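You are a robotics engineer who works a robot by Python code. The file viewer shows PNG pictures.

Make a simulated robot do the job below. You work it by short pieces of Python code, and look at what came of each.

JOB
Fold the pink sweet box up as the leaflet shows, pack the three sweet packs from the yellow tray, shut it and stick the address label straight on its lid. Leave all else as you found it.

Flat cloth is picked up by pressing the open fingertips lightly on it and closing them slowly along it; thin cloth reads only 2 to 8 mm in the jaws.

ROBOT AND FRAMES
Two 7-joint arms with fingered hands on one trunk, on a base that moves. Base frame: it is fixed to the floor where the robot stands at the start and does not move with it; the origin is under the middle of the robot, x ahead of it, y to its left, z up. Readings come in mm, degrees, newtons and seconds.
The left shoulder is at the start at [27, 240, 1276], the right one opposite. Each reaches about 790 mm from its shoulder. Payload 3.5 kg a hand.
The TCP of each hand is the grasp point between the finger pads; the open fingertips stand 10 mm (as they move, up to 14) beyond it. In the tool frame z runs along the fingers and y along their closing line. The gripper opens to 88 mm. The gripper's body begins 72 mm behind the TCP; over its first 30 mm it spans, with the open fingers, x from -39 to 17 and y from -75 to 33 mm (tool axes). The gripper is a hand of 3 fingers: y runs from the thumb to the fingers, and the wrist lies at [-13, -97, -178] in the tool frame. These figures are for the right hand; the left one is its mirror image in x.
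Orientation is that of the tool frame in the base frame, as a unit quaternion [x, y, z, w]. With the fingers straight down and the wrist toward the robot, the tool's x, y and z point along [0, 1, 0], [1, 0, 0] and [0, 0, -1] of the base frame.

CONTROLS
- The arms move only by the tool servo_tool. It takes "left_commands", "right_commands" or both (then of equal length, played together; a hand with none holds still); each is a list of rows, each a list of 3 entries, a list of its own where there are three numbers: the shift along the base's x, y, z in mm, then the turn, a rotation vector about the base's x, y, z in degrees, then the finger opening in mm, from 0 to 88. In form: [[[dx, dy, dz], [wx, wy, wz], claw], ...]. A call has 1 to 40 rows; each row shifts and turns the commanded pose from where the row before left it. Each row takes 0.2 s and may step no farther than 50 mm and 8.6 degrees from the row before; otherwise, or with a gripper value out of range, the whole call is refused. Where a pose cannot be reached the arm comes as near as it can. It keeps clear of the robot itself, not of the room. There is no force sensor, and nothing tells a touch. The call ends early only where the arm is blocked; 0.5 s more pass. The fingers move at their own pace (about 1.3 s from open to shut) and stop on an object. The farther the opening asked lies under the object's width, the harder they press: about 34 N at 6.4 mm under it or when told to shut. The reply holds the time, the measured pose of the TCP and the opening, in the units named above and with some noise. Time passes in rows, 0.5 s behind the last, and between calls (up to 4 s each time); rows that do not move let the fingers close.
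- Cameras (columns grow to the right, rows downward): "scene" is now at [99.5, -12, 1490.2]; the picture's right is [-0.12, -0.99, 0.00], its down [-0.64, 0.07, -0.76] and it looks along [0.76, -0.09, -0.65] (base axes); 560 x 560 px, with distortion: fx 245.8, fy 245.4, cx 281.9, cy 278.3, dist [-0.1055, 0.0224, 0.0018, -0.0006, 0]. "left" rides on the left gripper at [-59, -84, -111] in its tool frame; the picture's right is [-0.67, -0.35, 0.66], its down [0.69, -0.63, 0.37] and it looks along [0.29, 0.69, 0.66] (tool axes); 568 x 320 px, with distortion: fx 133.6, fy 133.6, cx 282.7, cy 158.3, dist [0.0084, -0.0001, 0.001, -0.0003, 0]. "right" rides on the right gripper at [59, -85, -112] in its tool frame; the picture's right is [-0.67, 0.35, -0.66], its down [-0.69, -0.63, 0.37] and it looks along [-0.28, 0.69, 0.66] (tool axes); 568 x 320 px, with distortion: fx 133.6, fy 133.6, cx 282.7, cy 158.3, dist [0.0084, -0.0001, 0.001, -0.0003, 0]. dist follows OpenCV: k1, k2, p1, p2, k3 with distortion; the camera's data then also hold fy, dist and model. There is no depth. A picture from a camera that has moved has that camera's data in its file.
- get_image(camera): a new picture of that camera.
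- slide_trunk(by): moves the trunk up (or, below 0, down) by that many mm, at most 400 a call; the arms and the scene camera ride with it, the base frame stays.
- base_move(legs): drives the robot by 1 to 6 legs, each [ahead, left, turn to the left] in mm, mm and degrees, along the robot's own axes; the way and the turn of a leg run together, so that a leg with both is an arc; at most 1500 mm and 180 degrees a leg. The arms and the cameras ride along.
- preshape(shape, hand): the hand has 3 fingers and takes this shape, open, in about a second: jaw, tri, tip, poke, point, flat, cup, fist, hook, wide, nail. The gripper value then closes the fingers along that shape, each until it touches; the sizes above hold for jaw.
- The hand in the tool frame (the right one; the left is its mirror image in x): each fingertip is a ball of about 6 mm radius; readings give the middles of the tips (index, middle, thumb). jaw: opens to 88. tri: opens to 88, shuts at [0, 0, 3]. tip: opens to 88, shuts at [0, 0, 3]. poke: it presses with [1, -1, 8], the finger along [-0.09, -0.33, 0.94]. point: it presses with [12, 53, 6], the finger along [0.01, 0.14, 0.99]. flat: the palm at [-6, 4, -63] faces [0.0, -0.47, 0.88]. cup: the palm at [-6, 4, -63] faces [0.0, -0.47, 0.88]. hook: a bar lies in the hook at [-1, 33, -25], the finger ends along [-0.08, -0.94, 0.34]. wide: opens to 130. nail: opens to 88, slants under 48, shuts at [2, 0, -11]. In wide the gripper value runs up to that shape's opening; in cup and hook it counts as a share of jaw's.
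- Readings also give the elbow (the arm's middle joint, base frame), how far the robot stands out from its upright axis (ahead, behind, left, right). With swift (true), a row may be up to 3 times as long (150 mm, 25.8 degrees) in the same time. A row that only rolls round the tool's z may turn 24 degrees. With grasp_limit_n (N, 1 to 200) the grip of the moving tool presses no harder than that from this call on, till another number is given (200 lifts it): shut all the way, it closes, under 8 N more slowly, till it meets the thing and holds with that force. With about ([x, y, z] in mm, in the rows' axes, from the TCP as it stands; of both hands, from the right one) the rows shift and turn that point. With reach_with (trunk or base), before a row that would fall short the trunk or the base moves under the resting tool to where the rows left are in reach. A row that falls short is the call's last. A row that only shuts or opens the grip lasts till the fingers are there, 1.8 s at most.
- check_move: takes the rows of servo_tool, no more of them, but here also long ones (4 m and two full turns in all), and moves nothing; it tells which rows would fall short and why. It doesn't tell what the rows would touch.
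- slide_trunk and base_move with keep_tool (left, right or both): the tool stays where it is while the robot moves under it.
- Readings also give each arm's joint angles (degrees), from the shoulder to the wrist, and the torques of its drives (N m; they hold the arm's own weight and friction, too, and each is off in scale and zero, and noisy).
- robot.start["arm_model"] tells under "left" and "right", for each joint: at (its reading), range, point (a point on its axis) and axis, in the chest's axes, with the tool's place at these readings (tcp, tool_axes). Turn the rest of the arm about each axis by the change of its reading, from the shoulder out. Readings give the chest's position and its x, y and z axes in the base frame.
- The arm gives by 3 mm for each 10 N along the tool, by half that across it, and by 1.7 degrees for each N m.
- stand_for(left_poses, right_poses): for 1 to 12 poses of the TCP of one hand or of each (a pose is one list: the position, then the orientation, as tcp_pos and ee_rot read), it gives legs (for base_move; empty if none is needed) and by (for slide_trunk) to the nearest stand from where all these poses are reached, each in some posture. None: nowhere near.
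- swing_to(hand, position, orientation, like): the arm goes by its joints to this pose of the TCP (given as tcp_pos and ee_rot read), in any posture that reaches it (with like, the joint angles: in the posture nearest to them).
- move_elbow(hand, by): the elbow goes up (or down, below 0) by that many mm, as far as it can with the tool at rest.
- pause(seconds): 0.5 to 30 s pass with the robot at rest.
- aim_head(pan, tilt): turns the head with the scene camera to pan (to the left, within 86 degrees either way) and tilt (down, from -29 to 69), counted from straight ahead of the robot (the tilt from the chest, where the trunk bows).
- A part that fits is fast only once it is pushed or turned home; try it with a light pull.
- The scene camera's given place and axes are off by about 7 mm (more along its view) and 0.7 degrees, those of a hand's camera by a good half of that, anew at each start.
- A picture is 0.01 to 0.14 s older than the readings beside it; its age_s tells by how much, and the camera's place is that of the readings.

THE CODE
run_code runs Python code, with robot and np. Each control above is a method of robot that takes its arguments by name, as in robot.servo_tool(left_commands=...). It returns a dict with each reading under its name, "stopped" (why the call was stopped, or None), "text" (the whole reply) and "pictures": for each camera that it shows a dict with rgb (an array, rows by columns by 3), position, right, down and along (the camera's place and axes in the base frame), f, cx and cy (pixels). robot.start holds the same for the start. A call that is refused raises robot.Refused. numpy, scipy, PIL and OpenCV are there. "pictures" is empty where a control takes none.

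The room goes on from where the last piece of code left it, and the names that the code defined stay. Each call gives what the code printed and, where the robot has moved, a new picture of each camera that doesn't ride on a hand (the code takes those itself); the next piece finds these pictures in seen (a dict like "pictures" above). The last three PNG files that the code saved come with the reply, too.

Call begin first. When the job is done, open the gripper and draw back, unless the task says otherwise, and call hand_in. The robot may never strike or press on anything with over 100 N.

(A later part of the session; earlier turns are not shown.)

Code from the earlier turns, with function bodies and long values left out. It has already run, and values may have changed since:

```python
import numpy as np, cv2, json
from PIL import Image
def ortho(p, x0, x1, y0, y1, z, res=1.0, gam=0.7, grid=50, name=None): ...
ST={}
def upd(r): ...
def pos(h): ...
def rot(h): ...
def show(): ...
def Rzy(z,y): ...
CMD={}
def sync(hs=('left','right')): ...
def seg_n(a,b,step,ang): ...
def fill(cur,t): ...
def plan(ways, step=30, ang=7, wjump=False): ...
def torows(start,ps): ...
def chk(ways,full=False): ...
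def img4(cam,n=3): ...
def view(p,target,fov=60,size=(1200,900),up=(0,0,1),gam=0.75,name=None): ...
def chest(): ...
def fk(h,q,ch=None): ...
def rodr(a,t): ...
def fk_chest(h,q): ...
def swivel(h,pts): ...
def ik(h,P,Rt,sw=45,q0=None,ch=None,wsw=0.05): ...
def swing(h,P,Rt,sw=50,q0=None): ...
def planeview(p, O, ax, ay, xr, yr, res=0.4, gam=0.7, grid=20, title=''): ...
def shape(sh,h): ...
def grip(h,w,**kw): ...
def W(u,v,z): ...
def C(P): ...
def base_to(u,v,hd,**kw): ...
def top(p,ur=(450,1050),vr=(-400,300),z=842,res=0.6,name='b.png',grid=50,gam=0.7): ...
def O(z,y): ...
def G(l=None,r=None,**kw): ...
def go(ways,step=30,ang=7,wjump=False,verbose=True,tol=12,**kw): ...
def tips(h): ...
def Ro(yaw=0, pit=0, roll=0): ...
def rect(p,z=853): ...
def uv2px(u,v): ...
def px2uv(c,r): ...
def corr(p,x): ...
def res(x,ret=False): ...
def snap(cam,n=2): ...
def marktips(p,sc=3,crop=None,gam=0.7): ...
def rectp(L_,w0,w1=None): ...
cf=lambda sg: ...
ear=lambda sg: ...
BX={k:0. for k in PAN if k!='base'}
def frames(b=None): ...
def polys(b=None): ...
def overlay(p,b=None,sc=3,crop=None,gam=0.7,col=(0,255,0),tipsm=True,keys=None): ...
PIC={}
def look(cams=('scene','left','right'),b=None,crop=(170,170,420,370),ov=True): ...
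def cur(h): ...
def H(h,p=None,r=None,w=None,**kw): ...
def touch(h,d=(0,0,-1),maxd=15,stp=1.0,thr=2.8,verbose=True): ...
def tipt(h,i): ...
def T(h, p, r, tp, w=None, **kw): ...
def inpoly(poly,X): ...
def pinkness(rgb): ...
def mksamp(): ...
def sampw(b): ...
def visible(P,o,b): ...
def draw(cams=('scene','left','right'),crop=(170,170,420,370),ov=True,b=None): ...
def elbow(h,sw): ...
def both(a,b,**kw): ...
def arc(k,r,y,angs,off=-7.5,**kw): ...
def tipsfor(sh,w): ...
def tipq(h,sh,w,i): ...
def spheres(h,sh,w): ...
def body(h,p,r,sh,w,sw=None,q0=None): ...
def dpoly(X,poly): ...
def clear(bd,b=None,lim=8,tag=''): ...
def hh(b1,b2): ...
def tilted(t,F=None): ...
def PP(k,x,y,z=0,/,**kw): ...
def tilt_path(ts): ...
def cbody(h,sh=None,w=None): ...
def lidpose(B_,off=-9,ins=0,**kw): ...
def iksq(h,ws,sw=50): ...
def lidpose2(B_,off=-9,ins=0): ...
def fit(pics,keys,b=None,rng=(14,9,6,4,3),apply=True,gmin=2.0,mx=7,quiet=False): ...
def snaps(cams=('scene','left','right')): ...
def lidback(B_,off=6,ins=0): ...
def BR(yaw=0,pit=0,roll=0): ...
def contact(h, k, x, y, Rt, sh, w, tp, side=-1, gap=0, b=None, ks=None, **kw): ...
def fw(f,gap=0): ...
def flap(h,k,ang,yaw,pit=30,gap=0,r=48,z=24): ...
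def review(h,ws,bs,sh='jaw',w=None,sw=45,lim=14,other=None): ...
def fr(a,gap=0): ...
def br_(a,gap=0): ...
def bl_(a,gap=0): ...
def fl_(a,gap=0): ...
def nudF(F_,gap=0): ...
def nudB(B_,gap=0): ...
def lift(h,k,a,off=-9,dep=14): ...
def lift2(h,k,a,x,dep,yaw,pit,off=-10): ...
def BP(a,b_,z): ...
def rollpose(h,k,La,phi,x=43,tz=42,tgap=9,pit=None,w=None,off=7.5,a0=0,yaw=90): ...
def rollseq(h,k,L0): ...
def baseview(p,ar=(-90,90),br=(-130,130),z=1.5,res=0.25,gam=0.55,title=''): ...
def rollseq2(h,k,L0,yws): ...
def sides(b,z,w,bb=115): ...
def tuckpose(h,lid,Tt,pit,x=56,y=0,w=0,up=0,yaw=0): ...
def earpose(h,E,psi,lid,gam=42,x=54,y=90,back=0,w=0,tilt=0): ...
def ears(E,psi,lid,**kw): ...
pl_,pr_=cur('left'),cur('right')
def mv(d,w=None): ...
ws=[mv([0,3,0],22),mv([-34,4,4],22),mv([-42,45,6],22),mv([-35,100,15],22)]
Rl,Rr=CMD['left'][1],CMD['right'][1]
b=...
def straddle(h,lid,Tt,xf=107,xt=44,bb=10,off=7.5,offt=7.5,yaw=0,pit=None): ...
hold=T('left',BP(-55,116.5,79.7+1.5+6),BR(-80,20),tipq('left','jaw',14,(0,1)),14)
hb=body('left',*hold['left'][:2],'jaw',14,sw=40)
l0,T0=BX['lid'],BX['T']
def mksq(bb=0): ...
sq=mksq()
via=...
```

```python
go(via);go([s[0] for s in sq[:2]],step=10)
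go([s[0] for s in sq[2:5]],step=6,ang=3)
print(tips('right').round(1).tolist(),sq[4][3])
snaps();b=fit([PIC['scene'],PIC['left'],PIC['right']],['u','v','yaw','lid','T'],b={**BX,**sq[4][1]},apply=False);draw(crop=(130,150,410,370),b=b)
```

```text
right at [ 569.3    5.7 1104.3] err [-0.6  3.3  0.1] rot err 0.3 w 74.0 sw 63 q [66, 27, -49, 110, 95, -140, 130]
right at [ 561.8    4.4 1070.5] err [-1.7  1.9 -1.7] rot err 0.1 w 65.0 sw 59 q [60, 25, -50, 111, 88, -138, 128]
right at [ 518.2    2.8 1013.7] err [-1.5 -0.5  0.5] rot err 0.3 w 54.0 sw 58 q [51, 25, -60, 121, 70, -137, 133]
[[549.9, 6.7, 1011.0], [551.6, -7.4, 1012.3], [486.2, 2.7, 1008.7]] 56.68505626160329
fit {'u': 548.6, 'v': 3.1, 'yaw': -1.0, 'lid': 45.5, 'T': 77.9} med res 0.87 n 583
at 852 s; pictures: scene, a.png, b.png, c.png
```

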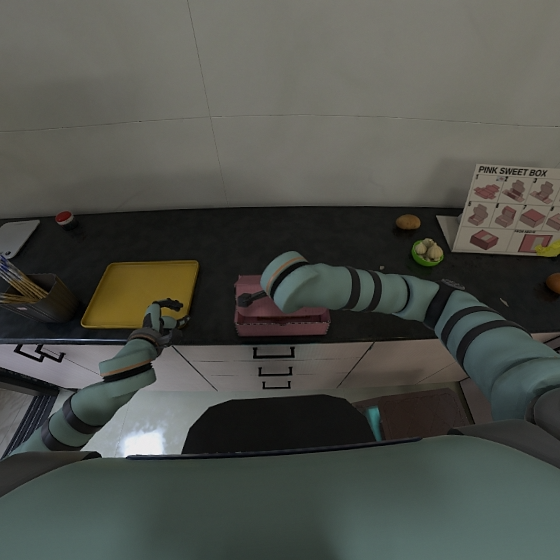

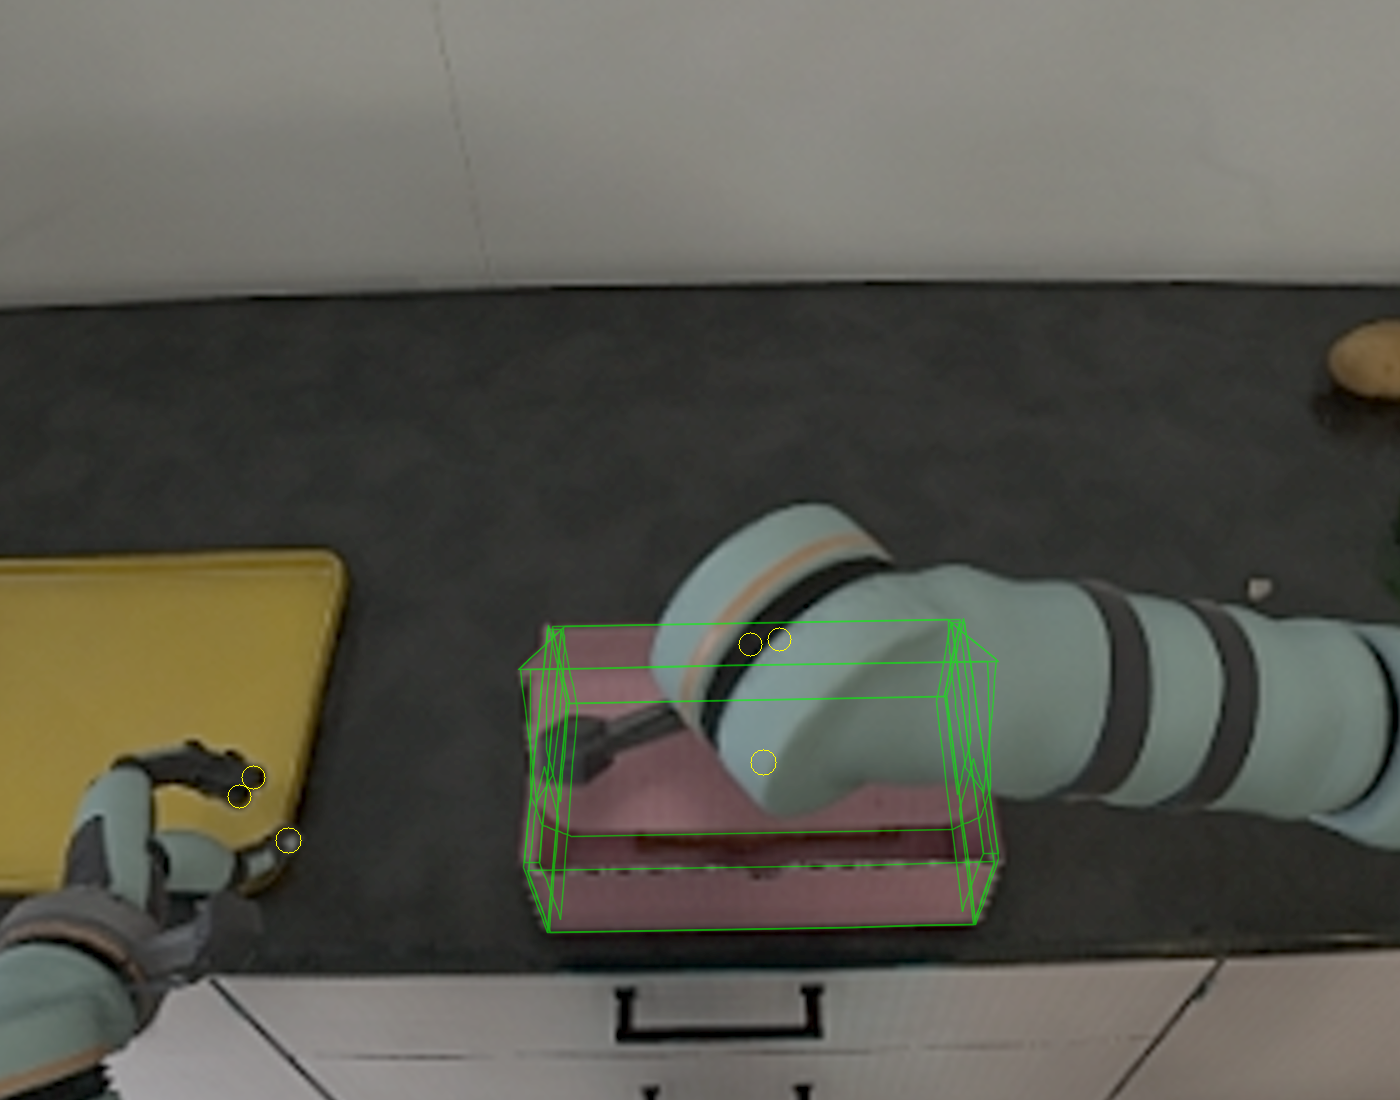

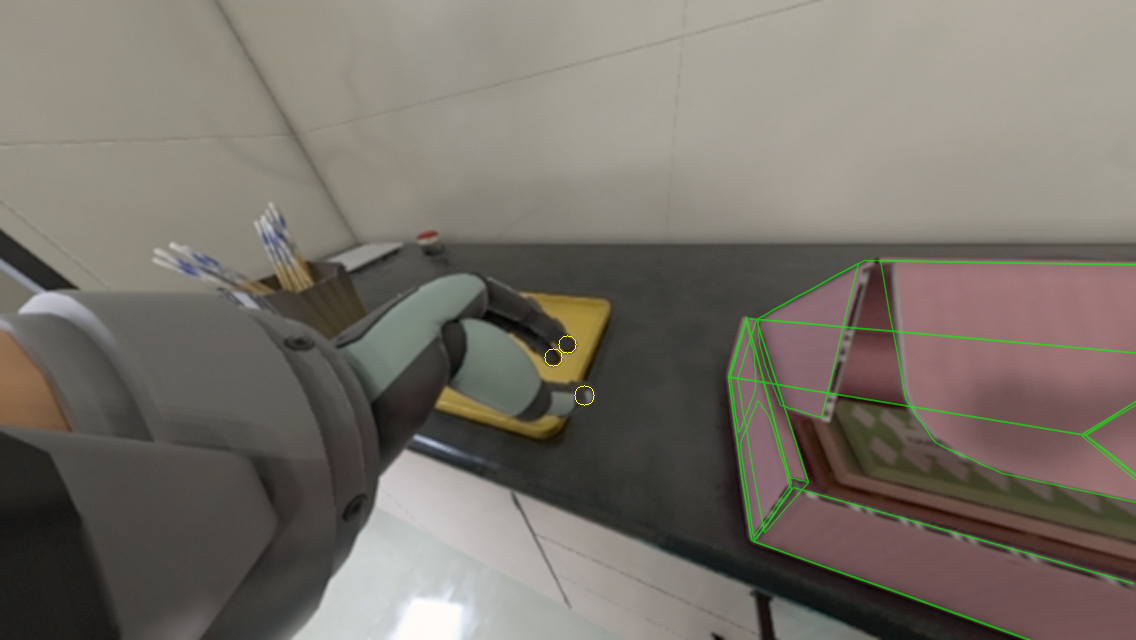

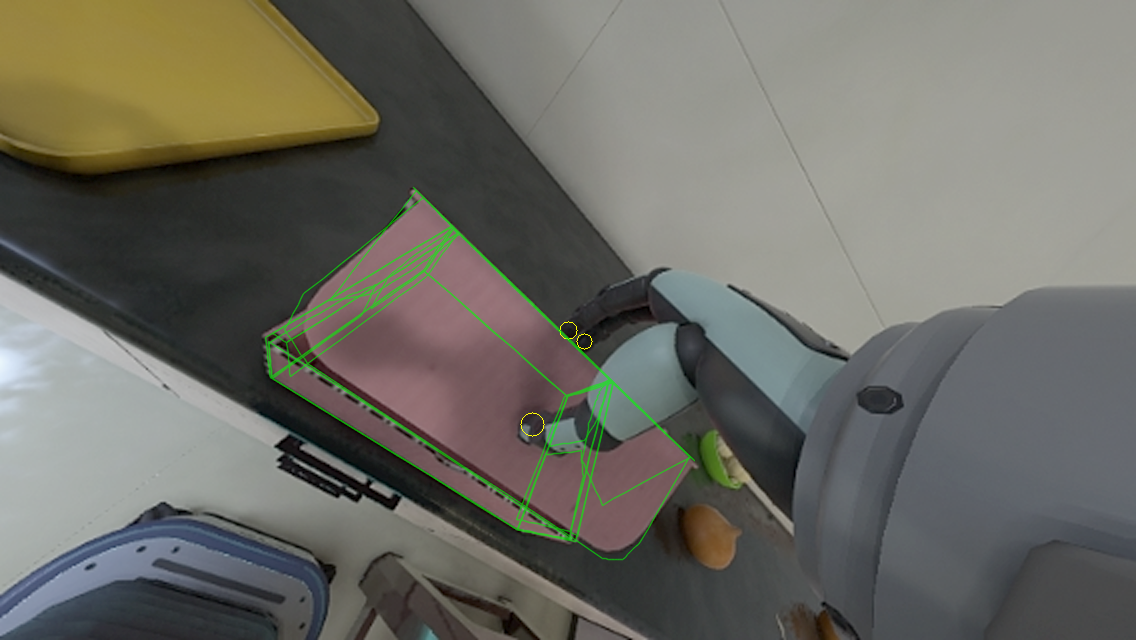

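```python
ws=[H('left',(500,250,975),Ro(0,10,-20)),H('left',(520,225,960),Ro(-50,15,0)),H('left',(532,185,925),Ro(-88,28,0))]
review('left',ws,[{'lid':46,'T':80,'EL':90}]*3,sw=45,lim=25,other=cbody('right'));chk(ws)
go(ws)
snaps();b=fit([PIC['scene'],PIC['left'],PIC['right']],['u','v','yaw','lid','T','F'],b={**BX,**sq[4][1],'T':80},apply=False);draw(crop=(130,150,410,370),b=b)
def sideview(b,name='b.png',fov=45):
    vv=view(PIC['left'],W(*BP(-65,60,100)),fov=fov,size=(1100,900));vv['cam']='left'
    Image.fromarray(overlay(vv,b,sc=1,gam=1,tipsm=False,keys=['F','T','lid','L1'])).save(name);return vv
sideview(b);print(C(PIC['left']['position']))
```

```text
{'lid': 46, 'T': 80, 'EL': 90} e0 q[-6, 39, -9, 132, 51, -71, 55] cam-cam 130 tray500_285:89 | 
{'lid': 46, 'T': 80, 'EL': 90} e0 q[4, 39, -10, 118, 82, -71, -7] palm-cam 169 tray500_285:77 | 
{'lid': 46, 'T': 80, 'EL': 90} e0 q[19, 34, -17, 86, 127, -90, -53] mid-idxtip 150 tray500_285:66 | 
every row is in reach
left fingertips at the last pose, as now bent (base frame): [[546.0, 88.0, 929.0], [560.0, 86.0, 930.0], [555.0, 118.0, 913.0]]
left at [531.9 184.1 924.8] err [-0.1 -0.9 -0.2] rot err 0.1 w 20.2 sw 136 q [77, 57, -122, 87, 13, 52, 22]
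fit {'u': 548.7, 'v': 4.7, 'yaw': -0.9, 'lid': 45.8, 'T': 80.7, 'F': 91.4} med res 0.37 n 695
[460.5 317.7 987. ]
at 857 s; pictures: scene, a.png, c.png, b.png
```

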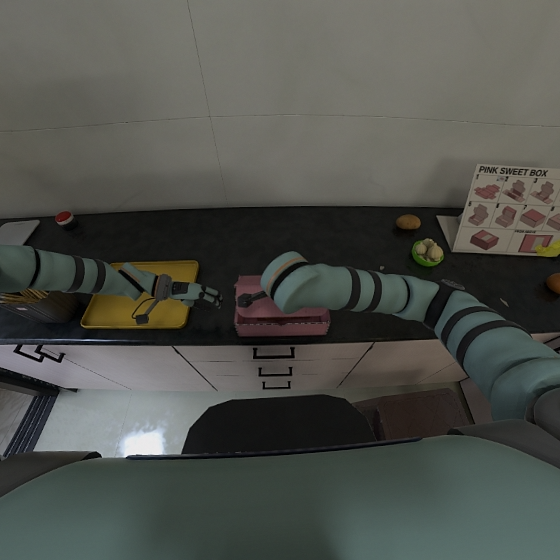

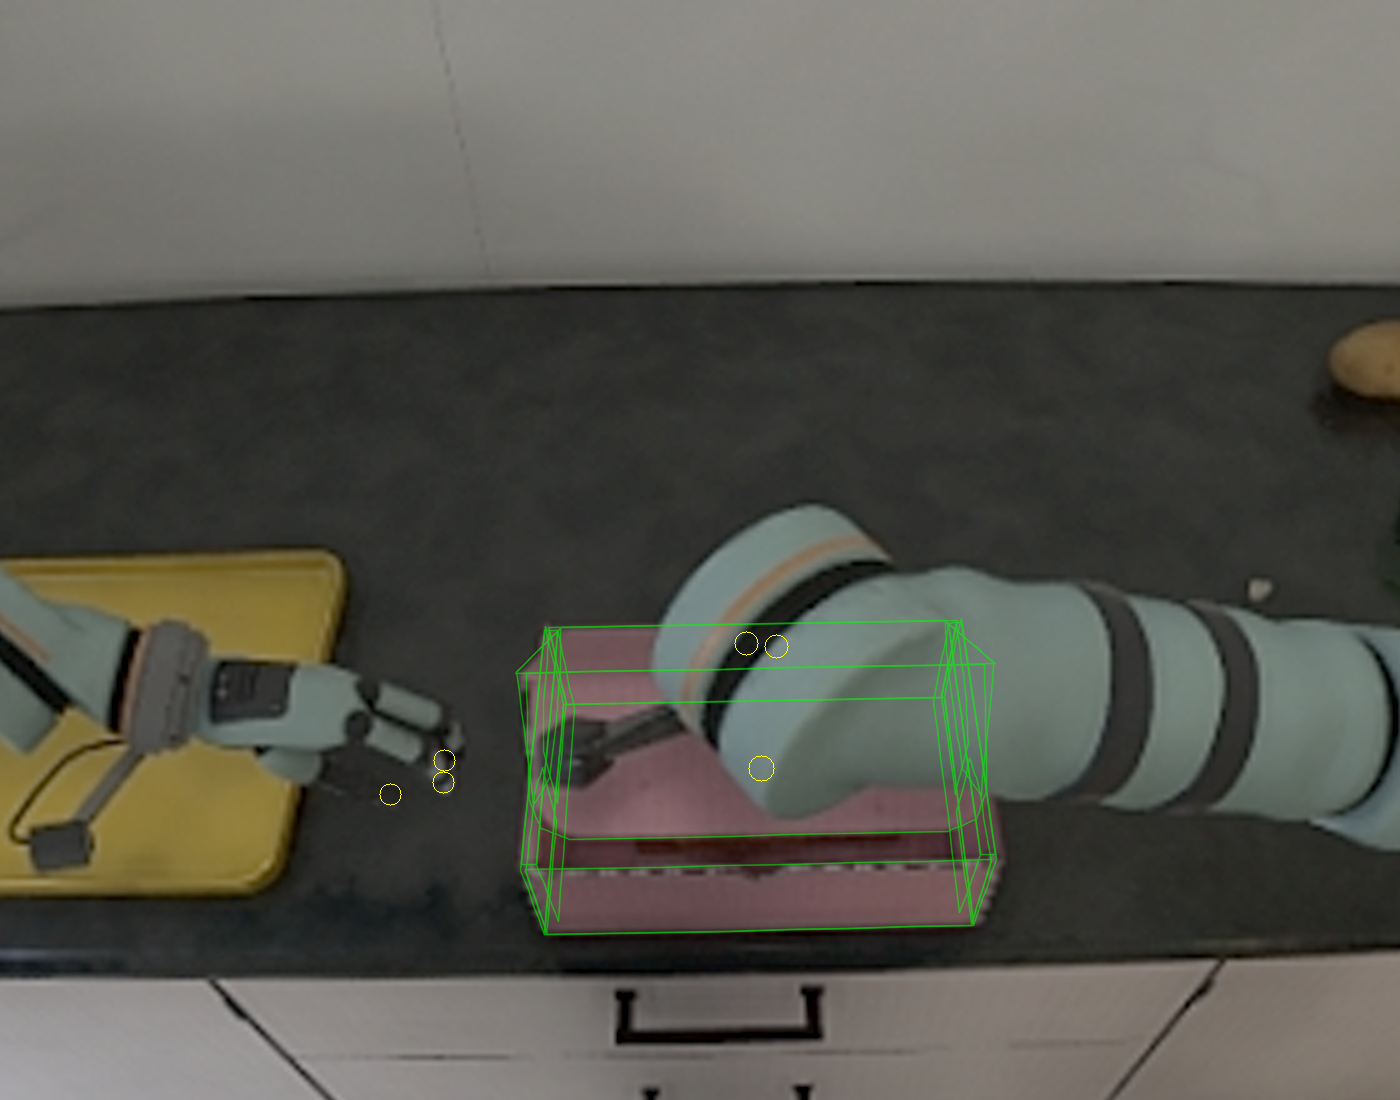

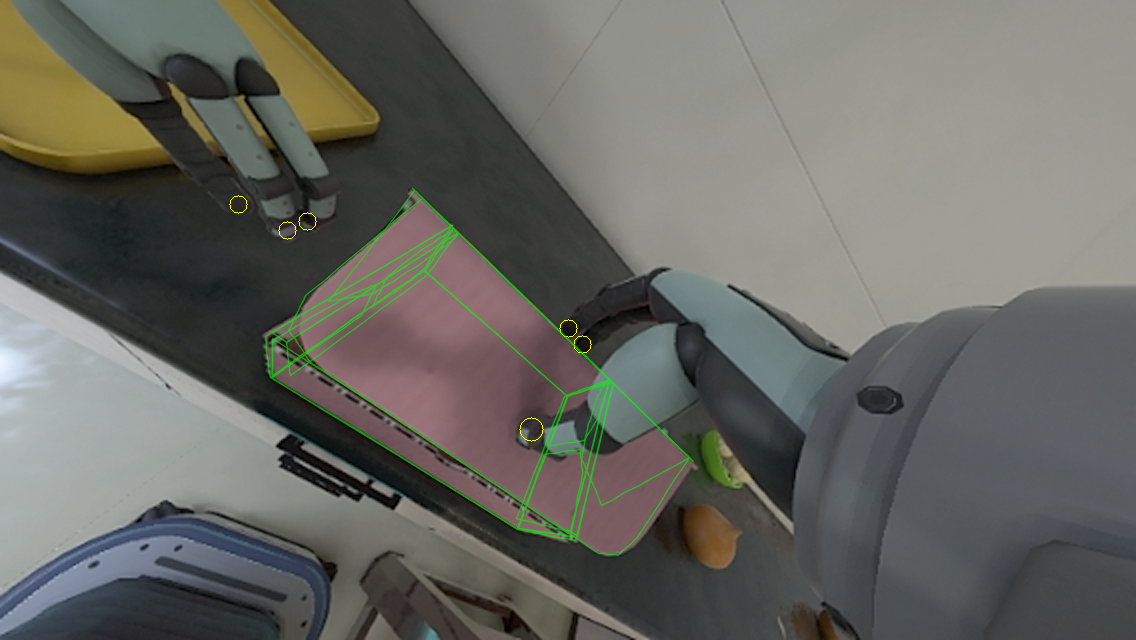

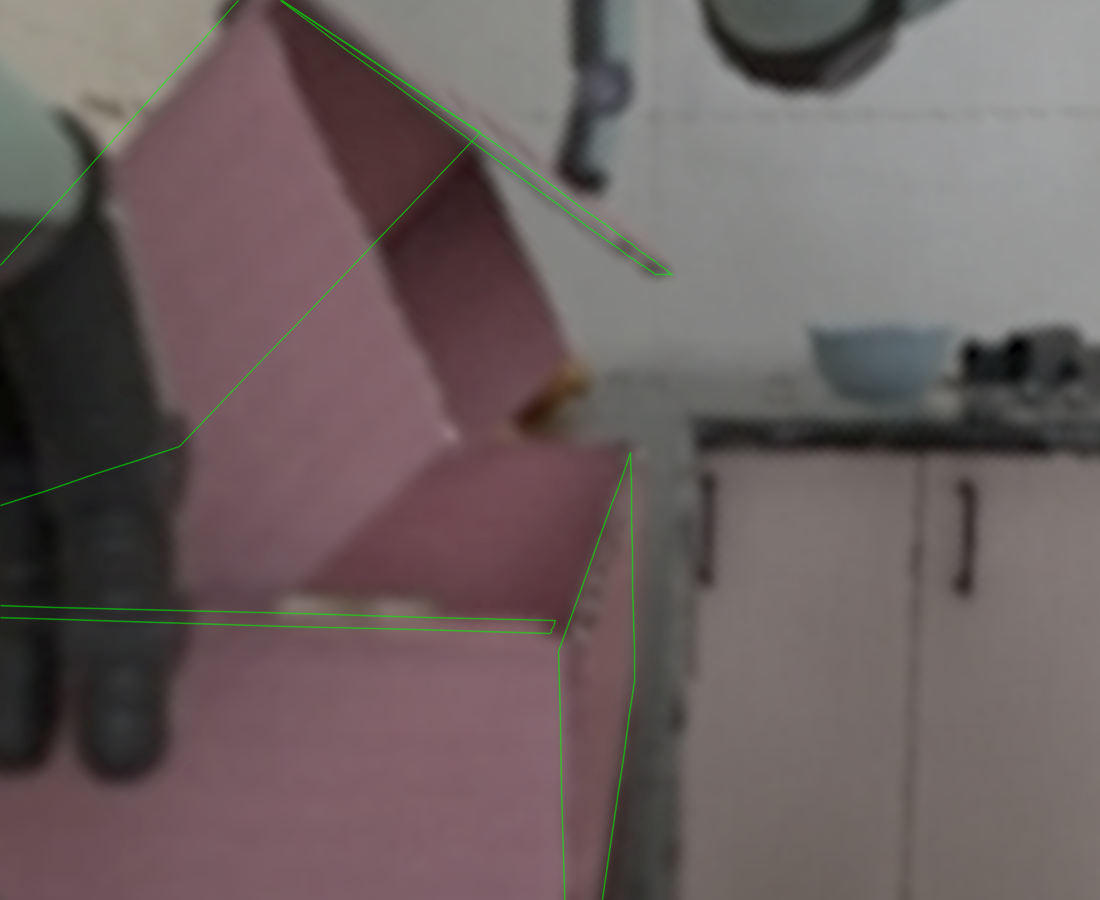

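```python
print(C(np.array(ST['left_elbow'])))
BX.update(u=548.6,v=3.5,yaw=-1.0)
s2=[straddle('right',l,t,bb=0) for l,t in((48,95),(51,103),(54,111))]
print([(round(s[2]),round(s[3])) for s in s2])
go([s[0] for s in s2],step=5,ang=3)
upd(robot.pause(seconds=0.5))
print(tips('right').round(1).tolist(),ST['right_width'])
snaps();b=fit([PIC['scene'],PIC['left'],PIC['right']],['u','v','yaw','lid','T'],b={**BX,**s2[-1][1],'T':103},apply=False);draw(crop=(130,150,410,370),b=b)
sideview(b);
```

```text
[ 395.8  444.2 1272.6]
[(10, 53), (18, 50), (26, 46)]
right at [513.1   4.1 991.2] err [-2.7  0.   1.4] rot err 0.5 w 46.9 sw 62 q [48, 26, -79, 123, 35, -133, 139]
[[542.2, 9.7, 999.8], [541.7, -4.9, 1000.7], [488.6, 4.9, 975.2]] 46.2
fit {'u': 554.7, 'v': 3.4, 'yaw': -1.2, 'lid': 55.0, 'T': 99.4} med res 0.67 n 677
at 860 s; pictures: scene, a.png, c.png, b.png
```

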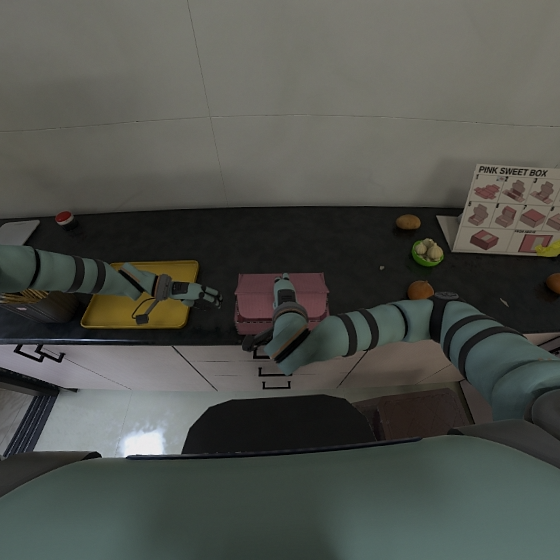

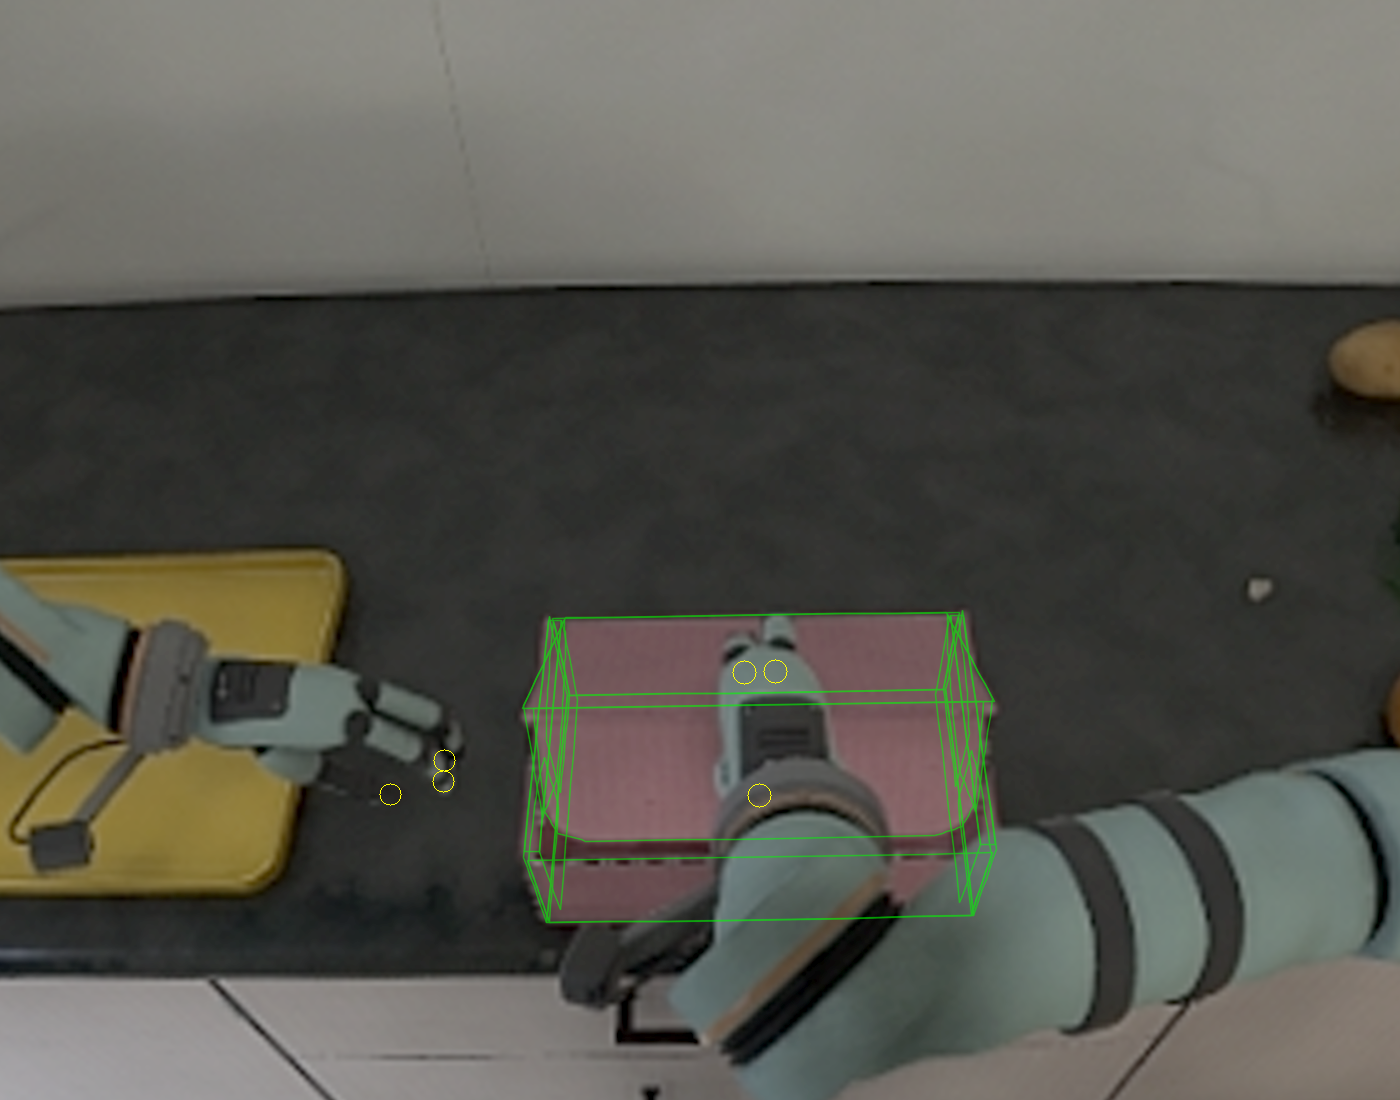

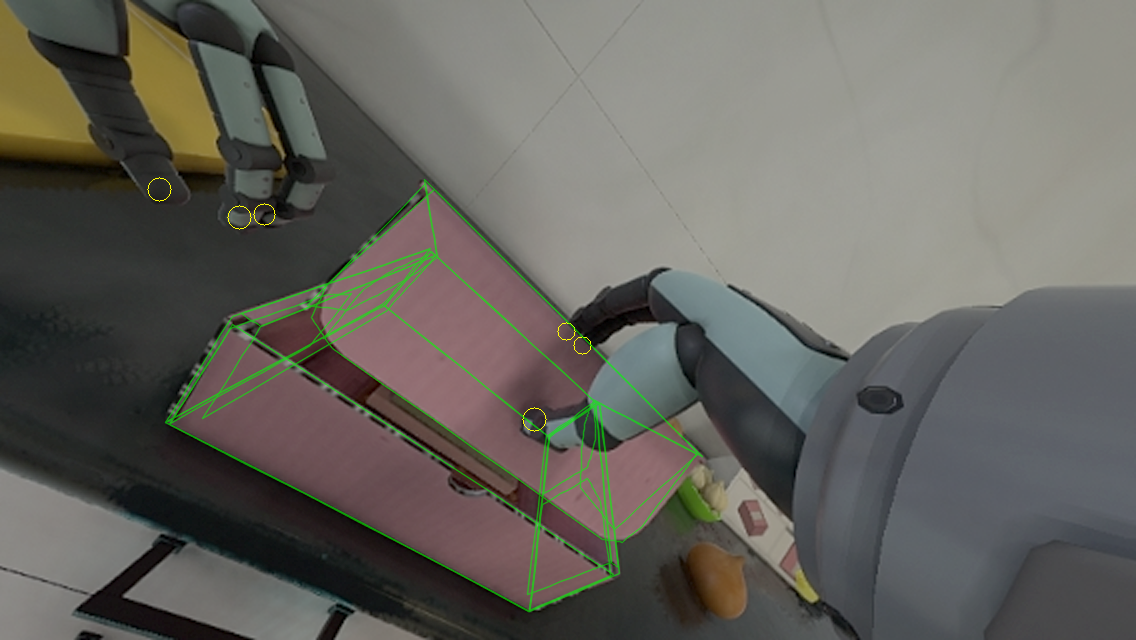

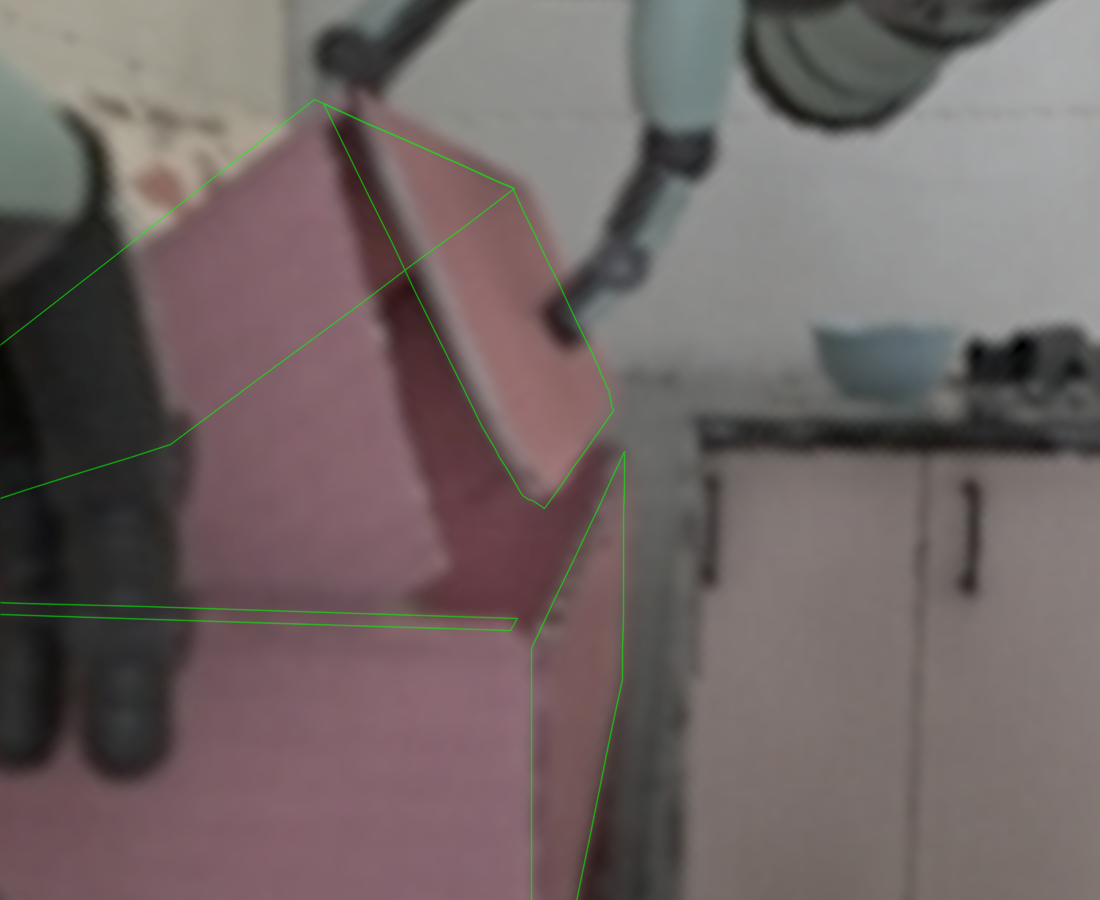

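```python
BX.update(u=554.7,v=3.4,yaw=-1.2)
def sdelta(ref,tgt,base):
    a=straddle('right',*ref,xf=112,xt=46,bb=0,off=5.5,offt=6.5);b_=straddle('right',*tgt,xf=112,xt=46,bb=0,off=5.5,offt=6.5)
    A,B=a[0]['right'],b_[0]['right']
    return {'right':(base[0]+(np.array(B[0])-np.array(A[0])),B[1]*A[1].inv()*base[1],base[2]+B[2]-A[2])}
base0=list(CMD['right']);ref=(55,99.5)
w1=sdelta(ref,(56,109),base0);print(C(w1['right'][0]),w1['right'][2],cur('right'))
go(w1,step=3,ang=2);upd(robot.pause(seconds=0.6))
print(tips('right').round(1).tolist(),ST['right_width'])
snaps();b=fit([PIC['scene'],PIC['left'],PIC['right']],['u','v','yaw','lid','T'],b={**BX,'EL':90,'ER':90,'lid':56,'T':106},apply=False);draw(crop=(130,150,410,370),b=b)
sideview(b,fov=35);print('tip',(frames(b)['base'][0].T@(PP('T',75,0,0,**b)-frames(b)['base'][1])))
```

```text
[518.    4.  985.9] 41.72221065246907 [515.8   4.1 989.8]
right at [514.8   4.9 987.4] err [-3.2  0.8  1.5] rot err 0.3 w 40.9 sw 65 q [49, 25, -85, 121, 26, -134, 143]
[[539.0, 9.0, 998.9], [539.9, -4.4, 1000.1], [494.0, 5.2, 969.9]] 42.0
fit {'u': 552.8, 'v': 4.0, 'yaw': -1.2, 'lid': 56.4, 'T': 113.1} med res 0.76 n 745
tip [-56.7  -0.   83.8]
at 862 s; pictures: scene, a.png, c.png, b.png
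```

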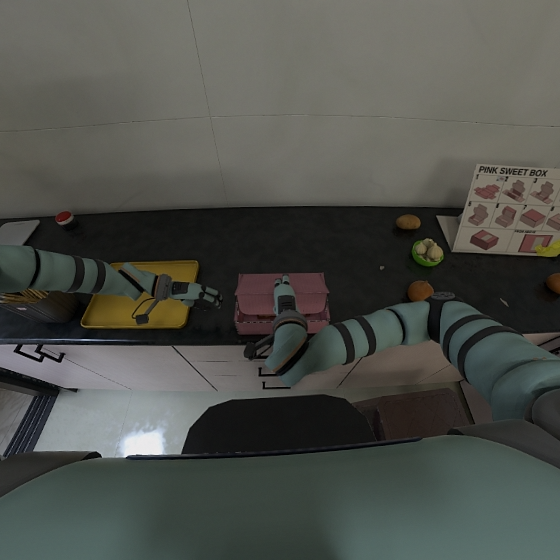

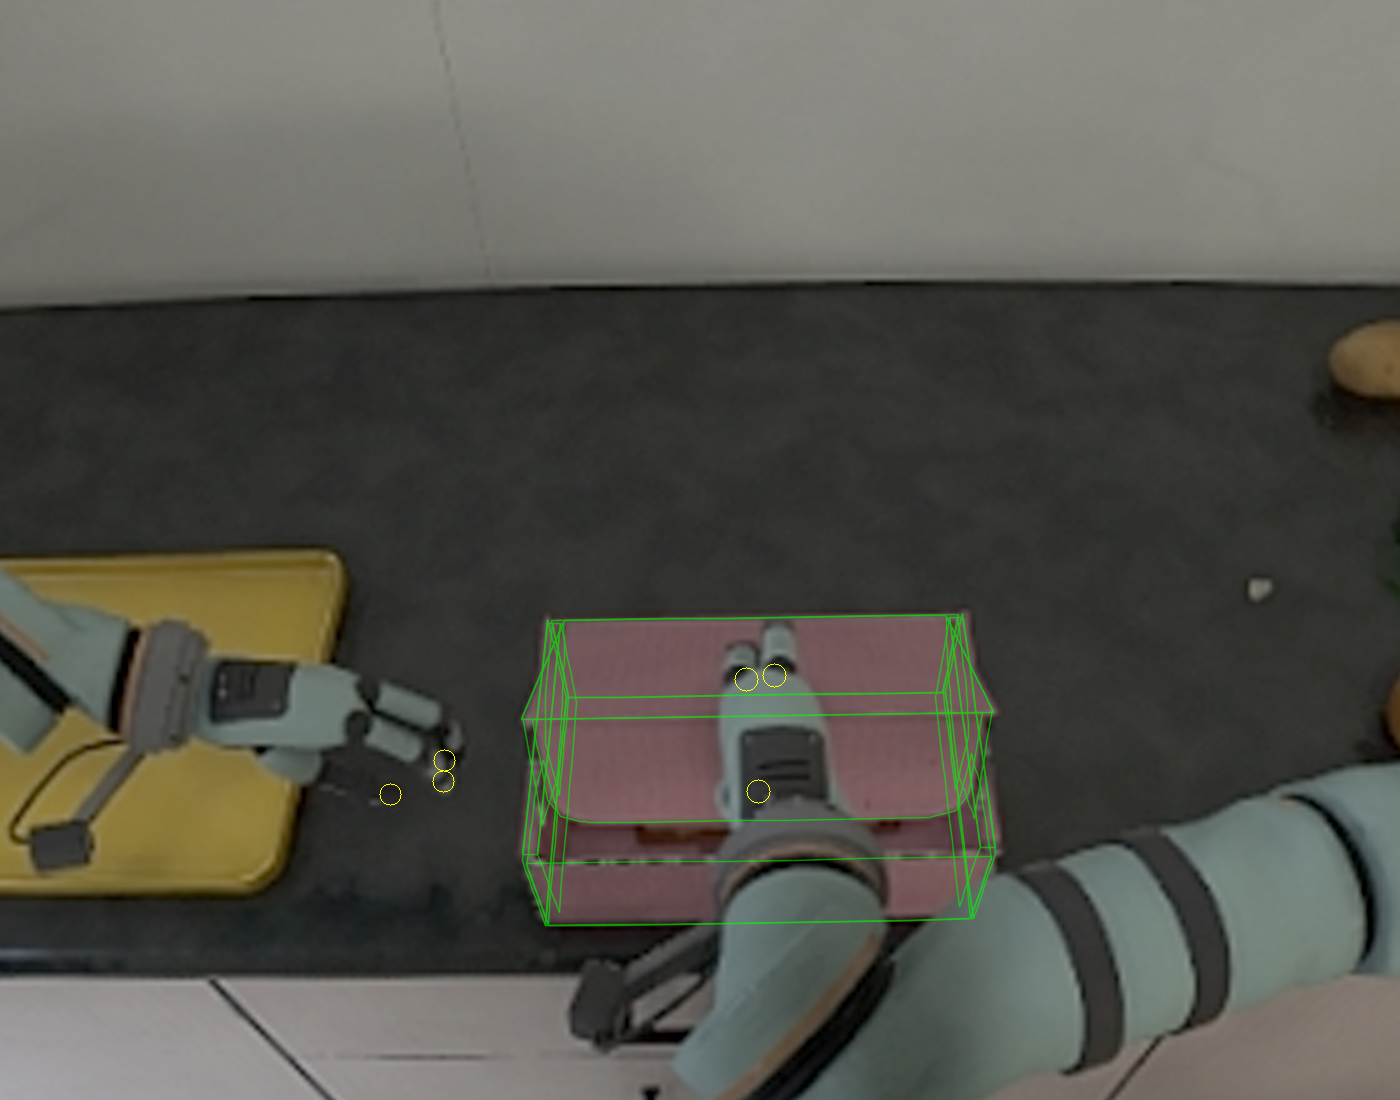

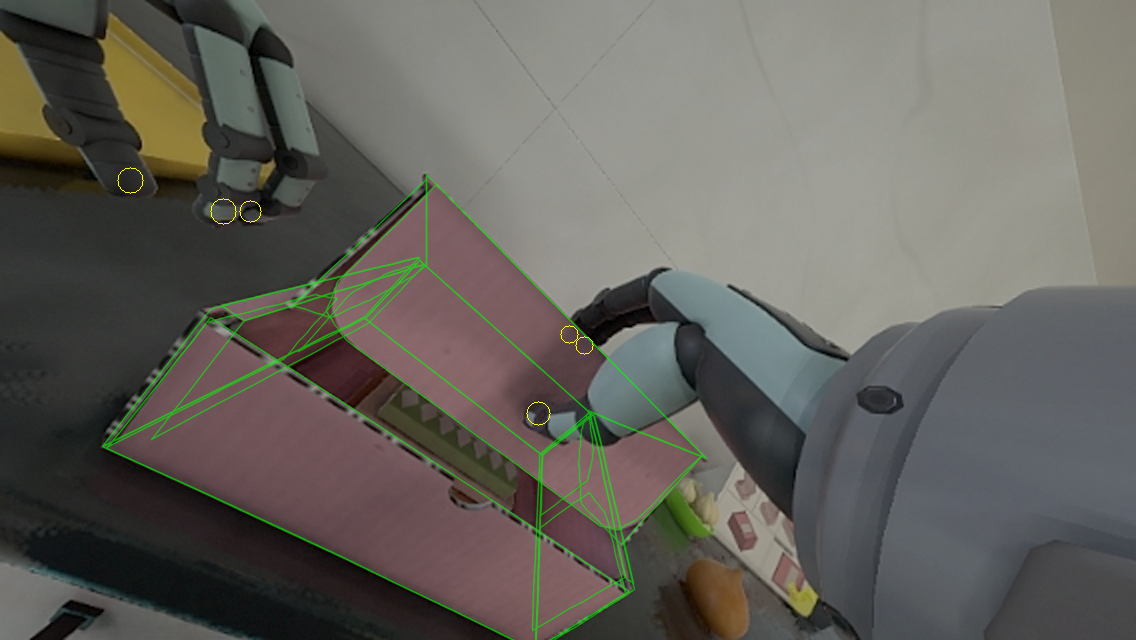

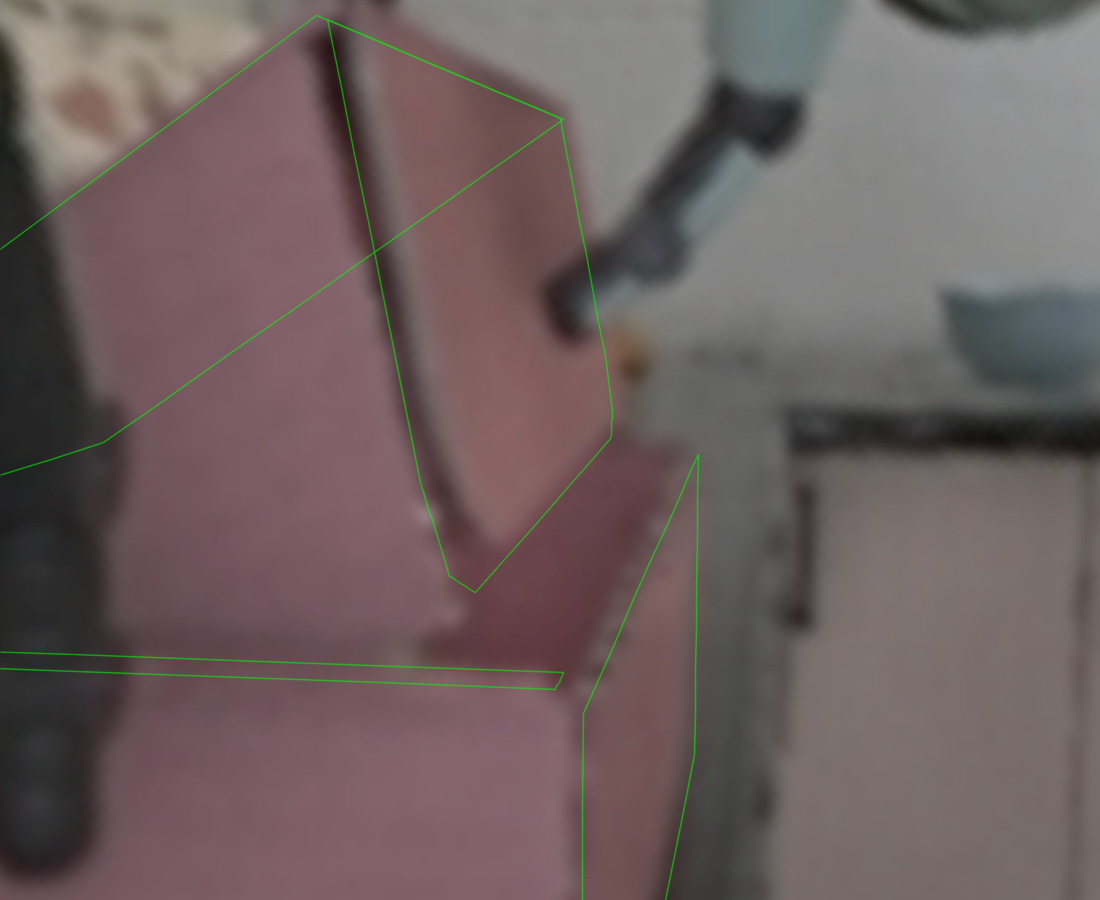

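```python
BX.update(u=553.5,v=3.8)
base0=list(CMD['right']);ref=(56.4,112)
ws=[sdelta(ref,(l,112),base0) for l in(60,63,66)]
review('right',ws,[dict(lid=l,T=112,EL=90,ER=90) for l in(60,63,66)],sw=62,lim=14)
go(ws,step=4,ang=2)
print(tips('right').round(1).tolist(),ST['right_width'])
snaps();b=fit([PIC['scene'],PIC['left'],PIC['right']],['u','v','yaw','lid','T'],b={**BX,'EL':90,'ER':90,'lid':66,'T':111},apply=False);draw(crop=(130,150,410,370),b=b)
sideview(b,fov=35);print('tip',(frames(b)['base'][0].T@(PP('T',75,0,0,**b)-frames(b)['base'][1])))
```

```text
{'lid': 60, 'T': 112, 'EL': 90, 'ER': 90} e0 q[45, 25, -86, 119, 17, -131, 140]  onion:218 | thumbtip-T:-4 midtip-lid:-2 idxtip-lid:-2 thumb-T:12 idx-lid:12
{'lid': 63, 'T': 112, 'EL': 90, 'ER': 90} e0 q[44, 24, -88, 117, 13, -131, 142]  onion:219 | thumbtip-T:-4 midtip-lid:-2 idxtip-lid:-2 thumb-T:12 idx-lid:12
{'lid': 66, 'T': 112, 'EL': 90, 'ER': 90} e0 q[44, 24, -90, 115, 9, -131, 144]  onion:220 | thumbtip-T:-4 midtip-lid:-2 idxtip-lid:-2 thumb-T:12 idx-lid:12
right at [508.6   4.2 966.3] err [-2.1  0.   0. ] rot err 0.1 w 42.0 sw 63 q [45, 24, -92, 116, 12, -134, 146]
[[531.0, 8.4, 982.2], [529.3, -5.1, 983.0], [491.1, 4.5, 945.8]] 42.0
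fit {'u': 552.4, 'v': 4.5, 'yaw': -1.1, 'lid': 65.0, 'T': 105.9} med res 0.87 n 712
tip [-65.6  -0.   64.9]
at 864 s; pictures: scene, a.png, c.png, b.png
```

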